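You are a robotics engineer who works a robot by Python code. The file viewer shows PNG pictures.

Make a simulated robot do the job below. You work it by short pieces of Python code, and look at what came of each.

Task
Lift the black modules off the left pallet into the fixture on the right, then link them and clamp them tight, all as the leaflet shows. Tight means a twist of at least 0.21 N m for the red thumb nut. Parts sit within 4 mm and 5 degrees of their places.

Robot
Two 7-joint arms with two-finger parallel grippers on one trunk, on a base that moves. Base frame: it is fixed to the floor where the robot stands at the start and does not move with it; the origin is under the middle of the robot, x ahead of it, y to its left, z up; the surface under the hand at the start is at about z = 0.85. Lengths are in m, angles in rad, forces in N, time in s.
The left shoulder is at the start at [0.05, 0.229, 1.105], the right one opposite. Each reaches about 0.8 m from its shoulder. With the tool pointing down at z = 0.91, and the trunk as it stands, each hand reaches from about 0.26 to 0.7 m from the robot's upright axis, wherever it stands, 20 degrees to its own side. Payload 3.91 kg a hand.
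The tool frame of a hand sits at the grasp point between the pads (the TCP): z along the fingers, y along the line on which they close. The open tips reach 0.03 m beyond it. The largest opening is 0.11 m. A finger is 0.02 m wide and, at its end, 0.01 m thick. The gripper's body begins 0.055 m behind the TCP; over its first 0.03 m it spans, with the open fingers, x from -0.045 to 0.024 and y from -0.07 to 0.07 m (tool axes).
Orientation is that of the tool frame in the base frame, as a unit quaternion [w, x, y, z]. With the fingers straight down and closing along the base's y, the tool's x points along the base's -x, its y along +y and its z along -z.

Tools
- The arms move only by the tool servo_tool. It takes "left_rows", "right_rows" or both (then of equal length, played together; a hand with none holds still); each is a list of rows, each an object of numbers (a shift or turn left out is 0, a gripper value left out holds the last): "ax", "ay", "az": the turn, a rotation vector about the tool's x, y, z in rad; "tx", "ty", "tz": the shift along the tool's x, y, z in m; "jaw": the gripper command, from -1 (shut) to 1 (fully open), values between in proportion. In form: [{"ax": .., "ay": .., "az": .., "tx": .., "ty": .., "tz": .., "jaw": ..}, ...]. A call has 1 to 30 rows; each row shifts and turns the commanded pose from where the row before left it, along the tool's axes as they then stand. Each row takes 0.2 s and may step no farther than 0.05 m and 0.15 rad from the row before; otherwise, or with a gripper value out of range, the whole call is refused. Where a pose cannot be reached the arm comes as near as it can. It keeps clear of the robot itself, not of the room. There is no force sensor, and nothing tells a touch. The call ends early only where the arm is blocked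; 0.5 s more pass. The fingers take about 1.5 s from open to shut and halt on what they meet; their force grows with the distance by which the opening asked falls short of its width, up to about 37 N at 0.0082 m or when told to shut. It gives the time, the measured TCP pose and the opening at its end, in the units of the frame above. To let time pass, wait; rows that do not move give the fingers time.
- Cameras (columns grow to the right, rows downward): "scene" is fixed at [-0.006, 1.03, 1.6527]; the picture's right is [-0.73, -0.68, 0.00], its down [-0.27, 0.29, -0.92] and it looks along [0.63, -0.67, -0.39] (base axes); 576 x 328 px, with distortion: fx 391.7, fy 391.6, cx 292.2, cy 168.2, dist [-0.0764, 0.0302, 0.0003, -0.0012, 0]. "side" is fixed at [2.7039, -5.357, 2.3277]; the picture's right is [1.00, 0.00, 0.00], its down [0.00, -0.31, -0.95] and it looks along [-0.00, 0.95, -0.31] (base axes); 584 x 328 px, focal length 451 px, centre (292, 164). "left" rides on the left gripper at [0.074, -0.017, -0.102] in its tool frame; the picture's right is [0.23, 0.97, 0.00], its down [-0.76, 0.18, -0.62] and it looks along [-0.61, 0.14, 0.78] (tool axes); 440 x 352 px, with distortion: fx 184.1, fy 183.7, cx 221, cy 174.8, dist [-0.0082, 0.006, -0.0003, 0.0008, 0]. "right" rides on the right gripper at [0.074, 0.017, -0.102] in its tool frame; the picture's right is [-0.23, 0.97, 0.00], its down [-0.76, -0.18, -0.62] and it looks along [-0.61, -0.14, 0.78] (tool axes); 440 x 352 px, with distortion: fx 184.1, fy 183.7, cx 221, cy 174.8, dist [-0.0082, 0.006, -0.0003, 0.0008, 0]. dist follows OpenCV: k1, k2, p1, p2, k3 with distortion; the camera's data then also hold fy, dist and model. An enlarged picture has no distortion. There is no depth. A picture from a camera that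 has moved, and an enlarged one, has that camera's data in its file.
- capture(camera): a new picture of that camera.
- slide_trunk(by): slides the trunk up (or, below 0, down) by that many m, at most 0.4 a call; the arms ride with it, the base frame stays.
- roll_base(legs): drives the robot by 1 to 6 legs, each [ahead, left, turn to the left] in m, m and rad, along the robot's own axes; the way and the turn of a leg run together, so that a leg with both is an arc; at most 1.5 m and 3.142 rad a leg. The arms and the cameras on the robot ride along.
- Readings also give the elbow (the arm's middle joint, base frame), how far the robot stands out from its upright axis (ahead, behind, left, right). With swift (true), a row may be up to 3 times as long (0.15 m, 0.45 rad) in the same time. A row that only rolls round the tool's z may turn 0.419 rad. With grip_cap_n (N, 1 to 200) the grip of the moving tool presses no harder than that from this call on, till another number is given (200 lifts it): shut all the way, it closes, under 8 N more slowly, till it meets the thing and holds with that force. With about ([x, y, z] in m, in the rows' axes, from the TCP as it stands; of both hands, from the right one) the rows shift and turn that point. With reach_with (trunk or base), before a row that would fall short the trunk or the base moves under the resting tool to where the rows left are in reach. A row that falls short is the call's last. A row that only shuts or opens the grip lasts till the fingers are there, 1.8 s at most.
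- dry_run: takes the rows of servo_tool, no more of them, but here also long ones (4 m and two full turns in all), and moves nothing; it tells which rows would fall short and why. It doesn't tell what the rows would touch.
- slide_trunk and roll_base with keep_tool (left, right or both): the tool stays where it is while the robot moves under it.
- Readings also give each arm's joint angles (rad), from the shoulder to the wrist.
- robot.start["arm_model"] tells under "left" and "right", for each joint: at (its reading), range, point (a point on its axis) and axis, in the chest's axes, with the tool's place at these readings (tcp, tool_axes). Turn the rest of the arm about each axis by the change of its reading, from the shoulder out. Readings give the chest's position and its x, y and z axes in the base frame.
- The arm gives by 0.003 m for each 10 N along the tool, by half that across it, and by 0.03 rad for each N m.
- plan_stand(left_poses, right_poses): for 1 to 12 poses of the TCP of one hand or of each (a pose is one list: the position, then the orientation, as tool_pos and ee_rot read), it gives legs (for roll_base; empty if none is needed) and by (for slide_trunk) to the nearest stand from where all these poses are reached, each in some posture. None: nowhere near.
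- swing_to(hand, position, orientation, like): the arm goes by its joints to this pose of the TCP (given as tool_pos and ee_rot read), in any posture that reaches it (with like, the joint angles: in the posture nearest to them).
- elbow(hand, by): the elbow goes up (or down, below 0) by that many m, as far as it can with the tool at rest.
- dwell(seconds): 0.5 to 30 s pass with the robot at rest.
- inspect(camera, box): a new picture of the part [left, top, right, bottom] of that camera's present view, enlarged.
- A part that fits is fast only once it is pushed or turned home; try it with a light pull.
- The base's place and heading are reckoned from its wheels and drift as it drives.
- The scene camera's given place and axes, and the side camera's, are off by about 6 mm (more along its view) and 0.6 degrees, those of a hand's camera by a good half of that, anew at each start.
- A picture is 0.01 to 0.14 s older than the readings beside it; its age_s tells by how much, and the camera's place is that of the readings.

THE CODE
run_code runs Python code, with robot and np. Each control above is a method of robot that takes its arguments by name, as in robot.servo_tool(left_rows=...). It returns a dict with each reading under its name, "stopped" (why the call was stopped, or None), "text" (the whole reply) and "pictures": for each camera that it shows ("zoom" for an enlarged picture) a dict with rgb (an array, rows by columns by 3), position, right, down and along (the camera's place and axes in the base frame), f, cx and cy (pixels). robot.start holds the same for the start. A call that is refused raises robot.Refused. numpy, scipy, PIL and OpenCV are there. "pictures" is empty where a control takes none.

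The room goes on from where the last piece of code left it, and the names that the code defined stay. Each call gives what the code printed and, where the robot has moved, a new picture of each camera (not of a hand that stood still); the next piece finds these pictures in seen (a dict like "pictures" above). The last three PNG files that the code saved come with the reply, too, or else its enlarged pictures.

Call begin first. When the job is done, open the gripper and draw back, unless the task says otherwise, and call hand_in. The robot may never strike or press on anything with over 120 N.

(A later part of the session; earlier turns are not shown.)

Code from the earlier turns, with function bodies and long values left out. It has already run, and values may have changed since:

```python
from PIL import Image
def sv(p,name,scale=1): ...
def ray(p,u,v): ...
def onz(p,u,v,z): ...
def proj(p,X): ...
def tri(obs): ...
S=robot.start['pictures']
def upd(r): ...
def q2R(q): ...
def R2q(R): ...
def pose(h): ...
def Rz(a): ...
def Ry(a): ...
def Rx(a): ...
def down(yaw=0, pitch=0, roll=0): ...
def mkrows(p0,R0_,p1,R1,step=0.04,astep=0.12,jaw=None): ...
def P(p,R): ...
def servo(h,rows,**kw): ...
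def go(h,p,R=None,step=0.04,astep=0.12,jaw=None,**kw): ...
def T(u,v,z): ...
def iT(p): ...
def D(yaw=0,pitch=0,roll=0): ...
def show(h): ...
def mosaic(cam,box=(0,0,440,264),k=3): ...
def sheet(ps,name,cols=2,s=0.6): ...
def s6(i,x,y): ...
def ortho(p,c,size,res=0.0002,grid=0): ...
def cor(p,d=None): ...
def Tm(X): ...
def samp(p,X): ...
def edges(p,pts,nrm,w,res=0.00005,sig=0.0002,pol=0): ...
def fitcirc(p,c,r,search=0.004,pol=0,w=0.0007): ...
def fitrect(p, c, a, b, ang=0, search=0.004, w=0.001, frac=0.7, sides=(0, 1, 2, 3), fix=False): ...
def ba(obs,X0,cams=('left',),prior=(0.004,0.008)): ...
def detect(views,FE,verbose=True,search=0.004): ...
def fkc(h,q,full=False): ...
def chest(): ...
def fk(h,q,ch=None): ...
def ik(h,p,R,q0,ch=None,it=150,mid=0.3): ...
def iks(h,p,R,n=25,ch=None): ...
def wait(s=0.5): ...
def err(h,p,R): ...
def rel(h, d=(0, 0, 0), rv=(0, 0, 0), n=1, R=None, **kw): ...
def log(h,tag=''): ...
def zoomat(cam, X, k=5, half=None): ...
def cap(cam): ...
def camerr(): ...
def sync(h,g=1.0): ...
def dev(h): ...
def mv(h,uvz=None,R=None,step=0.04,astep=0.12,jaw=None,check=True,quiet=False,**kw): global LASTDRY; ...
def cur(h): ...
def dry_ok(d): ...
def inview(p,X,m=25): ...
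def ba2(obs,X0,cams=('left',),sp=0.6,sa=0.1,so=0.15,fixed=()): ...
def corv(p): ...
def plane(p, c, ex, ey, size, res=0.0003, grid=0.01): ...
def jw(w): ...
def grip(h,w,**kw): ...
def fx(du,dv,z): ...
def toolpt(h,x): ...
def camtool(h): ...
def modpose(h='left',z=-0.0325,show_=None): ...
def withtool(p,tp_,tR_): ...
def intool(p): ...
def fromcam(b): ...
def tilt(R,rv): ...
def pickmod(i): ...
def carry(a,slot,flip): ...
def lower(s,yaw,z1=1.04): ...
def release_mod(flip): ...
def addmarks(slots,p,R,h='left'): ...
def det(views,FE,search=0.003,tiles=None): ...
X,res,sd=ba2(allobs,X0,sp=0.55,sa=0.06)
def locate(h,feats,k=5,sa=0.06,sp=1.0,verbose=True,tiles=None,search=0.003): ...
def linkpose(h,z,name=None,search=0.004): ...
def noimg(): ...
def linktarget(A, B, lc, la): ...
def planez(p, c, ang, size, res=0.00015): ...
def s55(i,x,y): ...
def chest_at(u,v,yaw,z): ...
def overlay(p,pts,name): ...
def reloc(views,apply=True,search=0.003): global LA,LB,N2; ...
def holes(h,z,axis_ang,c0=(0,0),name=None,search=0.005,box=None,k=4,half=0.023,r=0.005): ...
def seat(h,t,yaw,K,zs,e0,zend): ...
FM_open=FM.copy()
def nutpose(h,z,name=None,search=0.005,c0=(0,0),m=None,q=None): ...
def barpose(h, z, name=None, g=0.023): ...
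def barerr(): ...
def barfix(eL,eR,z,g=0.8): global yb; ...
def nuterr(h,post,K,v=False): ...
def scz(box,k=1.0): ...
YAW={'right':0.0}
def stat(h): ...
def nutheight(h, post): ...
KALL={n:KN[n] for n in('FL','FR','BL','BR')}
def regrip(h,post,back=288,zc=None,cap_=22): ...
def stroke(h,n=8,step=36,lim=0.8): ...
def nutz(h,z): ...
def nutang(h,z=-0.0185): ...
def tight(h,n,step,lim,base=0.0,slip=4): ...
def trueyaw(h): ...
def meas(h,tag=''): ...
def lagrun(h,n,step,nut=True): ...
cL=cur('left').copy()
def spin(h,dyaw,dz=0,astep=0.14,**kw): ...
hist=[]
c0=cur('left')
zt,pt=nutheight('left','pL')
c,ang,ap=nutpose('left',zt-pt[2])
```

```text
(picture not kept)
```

```python
mv('left',cur('left')*[1,1,0]+[0,0,1.09],step=0.015)
mv('left',(0.60,0.27,1.11),D(-5,-10),jaw=1);wait()
FM=FM_open
p,R=locate('left',KALL)
m=mosaic('left',box=(0,0,440,220),k=3);q=cor(withtool(m,p,R))
fc=(X['pL']+X['pR'])/2;fa=np.degrees(np.arctan2(*(X['pR']-X['pL'])[[0,1]]*[1,-1]))
def F_(du,dv,z): return np.array([*(fc[:2]+(Rz(fa)@[du,dv,0])[:2]),z])
for nm,du,dv in[('front link',-0.052,0.023),('front link',-0.052,-0.023),('back L',0.052,0.069),('back L',0.052,0.023),('back R',0.052,-0.023),('back R',0.052,-0.069)]:
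    X0=F_(du,dv,0.984)
    if inview(q,X0):
        c,r,e=fitcirc(q,X0,0.005,search=0.003);print(nm,'hole off nominal mm',np.round((c-X0)[:2]*1000,1),'r',round(r*1000,1))
Image.fromarray(plane(q,F_(0,0,0.99),[0,-1,0],[1,0,0],(0.36,0.22),0.0003,0)).save('a.png')
mv('left',(0.48,0.55,1.11),D(0))
mv('right',(0.48,-0.16,1.11),D(-20),jaw=1);wait(2)
Image.fromarray(scz([275,185,395,265],2)).save('b.png')
now=cap('scene');df=np.abs(now['rgb'].astype(int)-S['scene']['rgb'].astype(int)).max(2).astype(np.uint8)
sheet([S['scene']['rgb'],now['rgb'],np.dstack([df]*3)],'c.png',cols=2,s=1.3)
```

```text
left cmd [0.6323 0.3808 1.09  ] dev mm [0.2 1.  5.1] deg [ 0.11 -0.01 -0.27] w 0.0423 q [ 1.68  0.8  -1.36  1.75  1.7  -1.84  0.62]
left cmd [0.6  0.27 1.11] dev mm [-0.1  0.6  3.6] deg [ 0.01 -0.04 -0.29] w 0.1103 q [ 1.82  0.5  -1.5   1.62  1.96 -1.82  1.12]
locate FL:0.0 FR:0.1 sf1:0.2 sf4:0.5 | true-cmd [2.  0.3 2.6] deg [ 0.15 -0.02 -0.15] | cam-cmd [0.8 0.9 3.1]
front link hole off nominal mm [ 0.8 -0.2] r 5.0
front link hole off nominal mm [ 0.2 -0.2] r 4.9
back L hole off nominal mm [-0.9 -0.4] r 4.9
back L hole off nominal mm [ 0.2 -0.3] r 4.9
back R hole off nominal mm [ 0.4 -0. ] r 4.9
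back R hole off nominal mm [0.5 0. ] r 4.9
left cmd [0.48 0.55 1.11] dev mm [2.4 2.  5.6] deg [-0.   -0.   -0.27] w 0.1103 q [ 1.85  1.54 -1.35  2.17  1.87 -1.97  0.71]
right cmd [ 0.48 -0.16  1.11] dev mm [0.6 1.7 1.4] deg [ 0.1  -0.12  0.13] w 0.1101 q [ 1.7   1.4  -1.22  2.2  -1.26  1.94 -1.96]
at 719 s; pictures: scene, right, left, side, a.png, b.png, c.png
```

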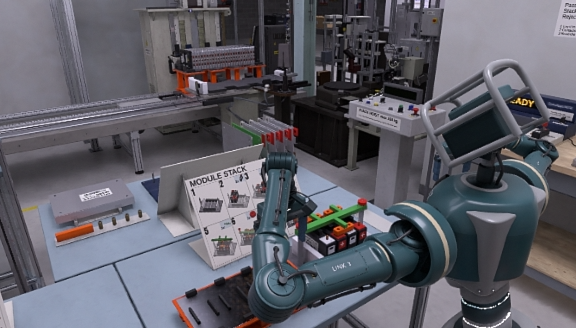

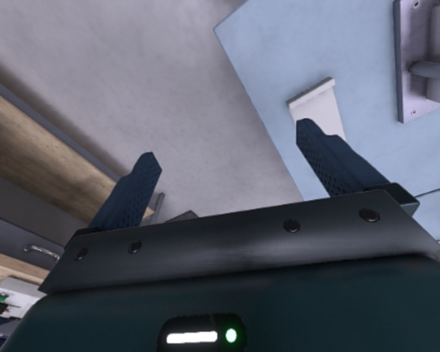

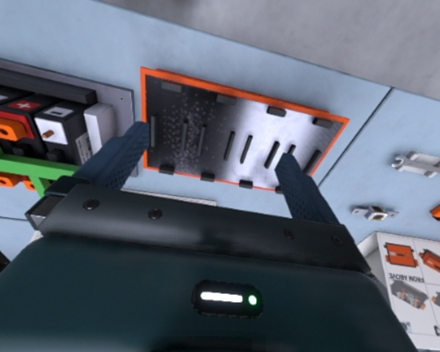

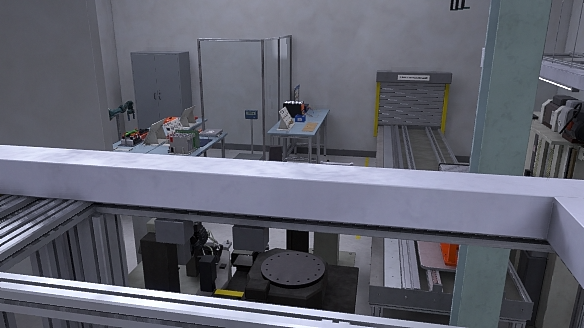

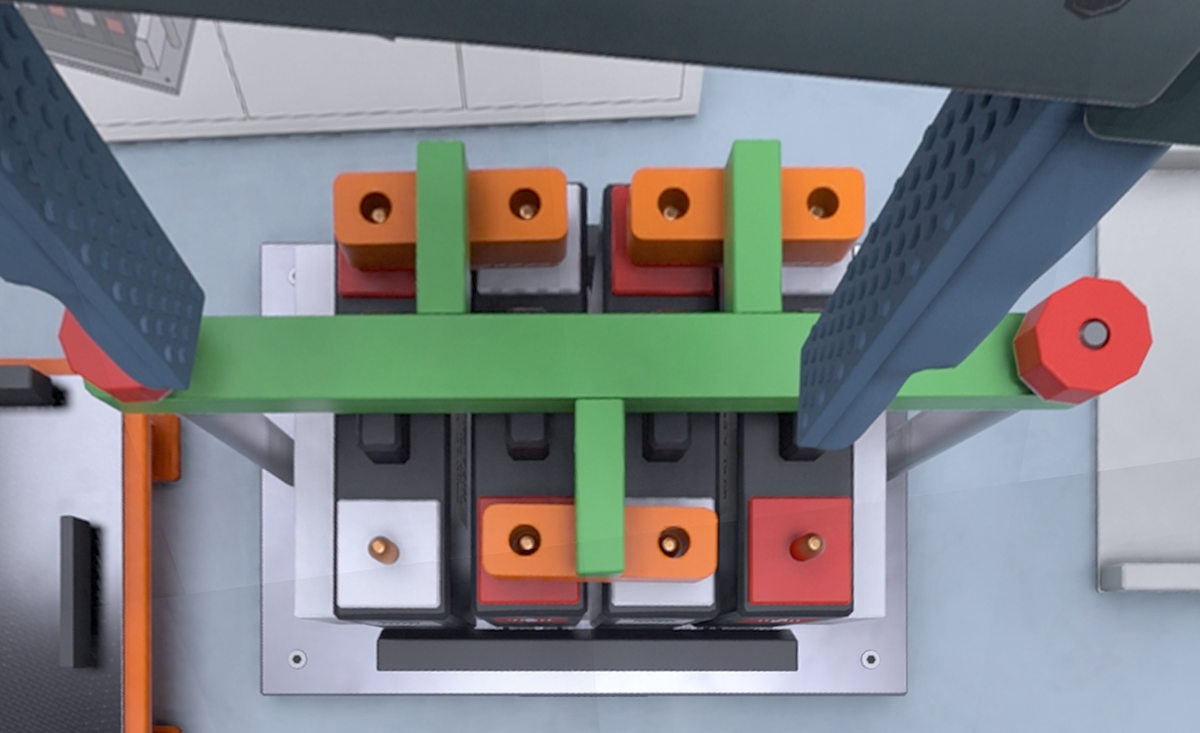

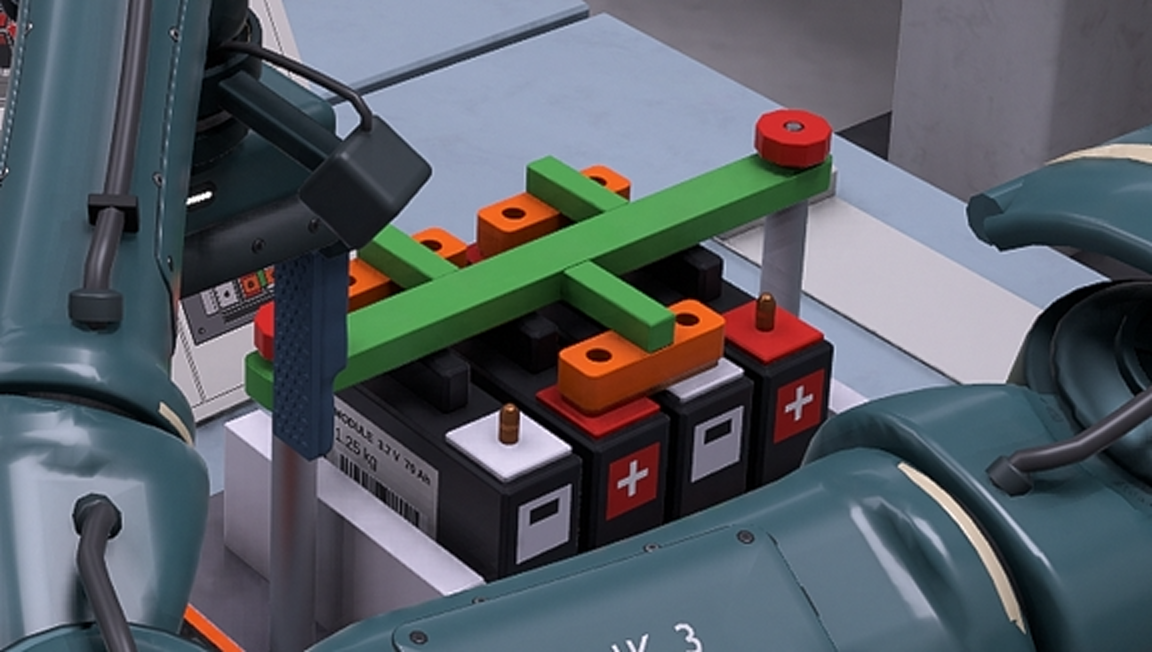

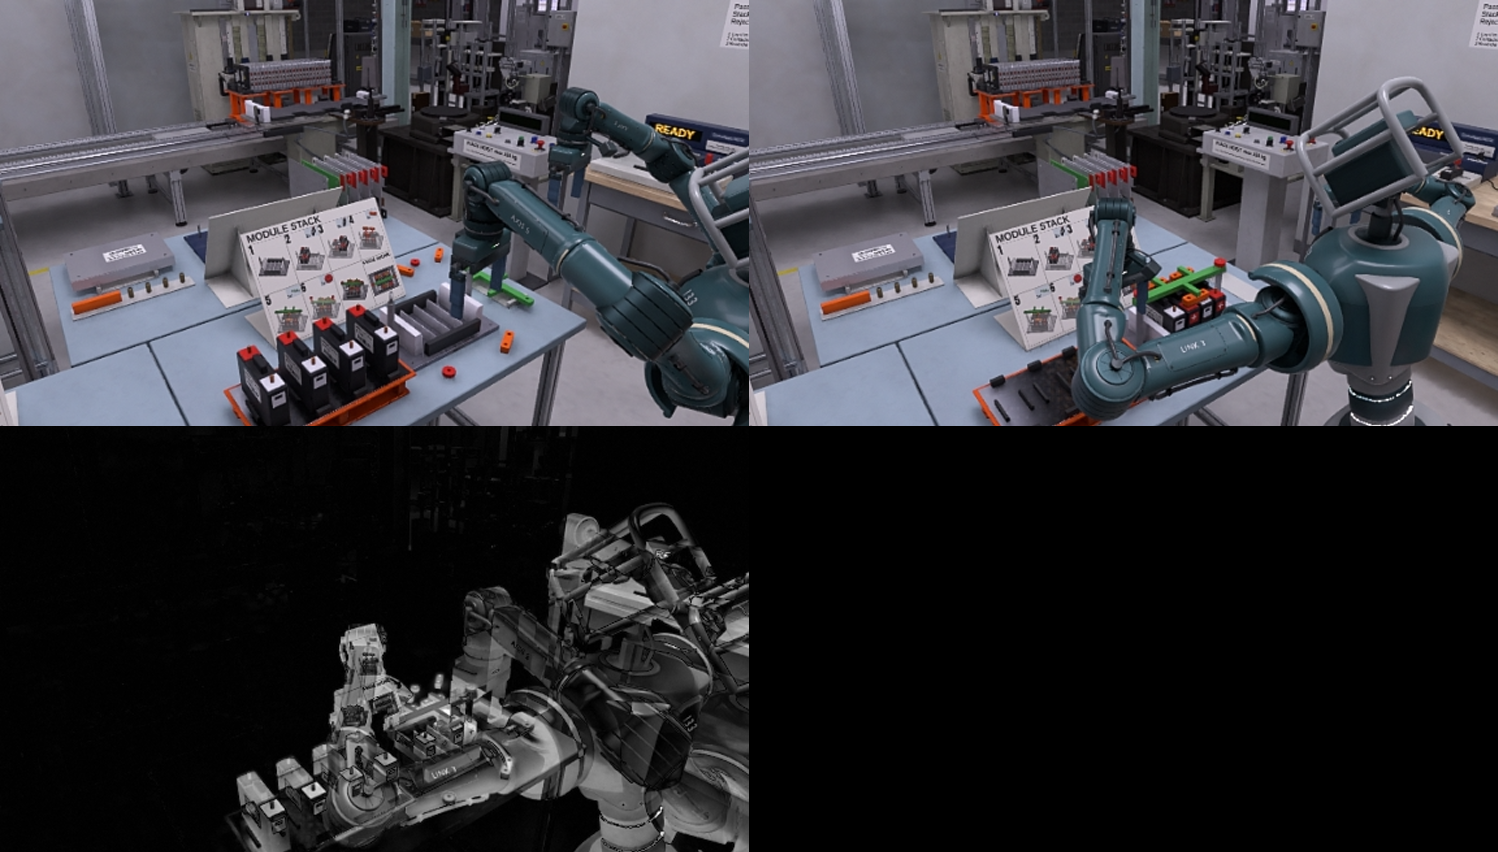

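Request:
hand_in()

```text
Handed in.
```

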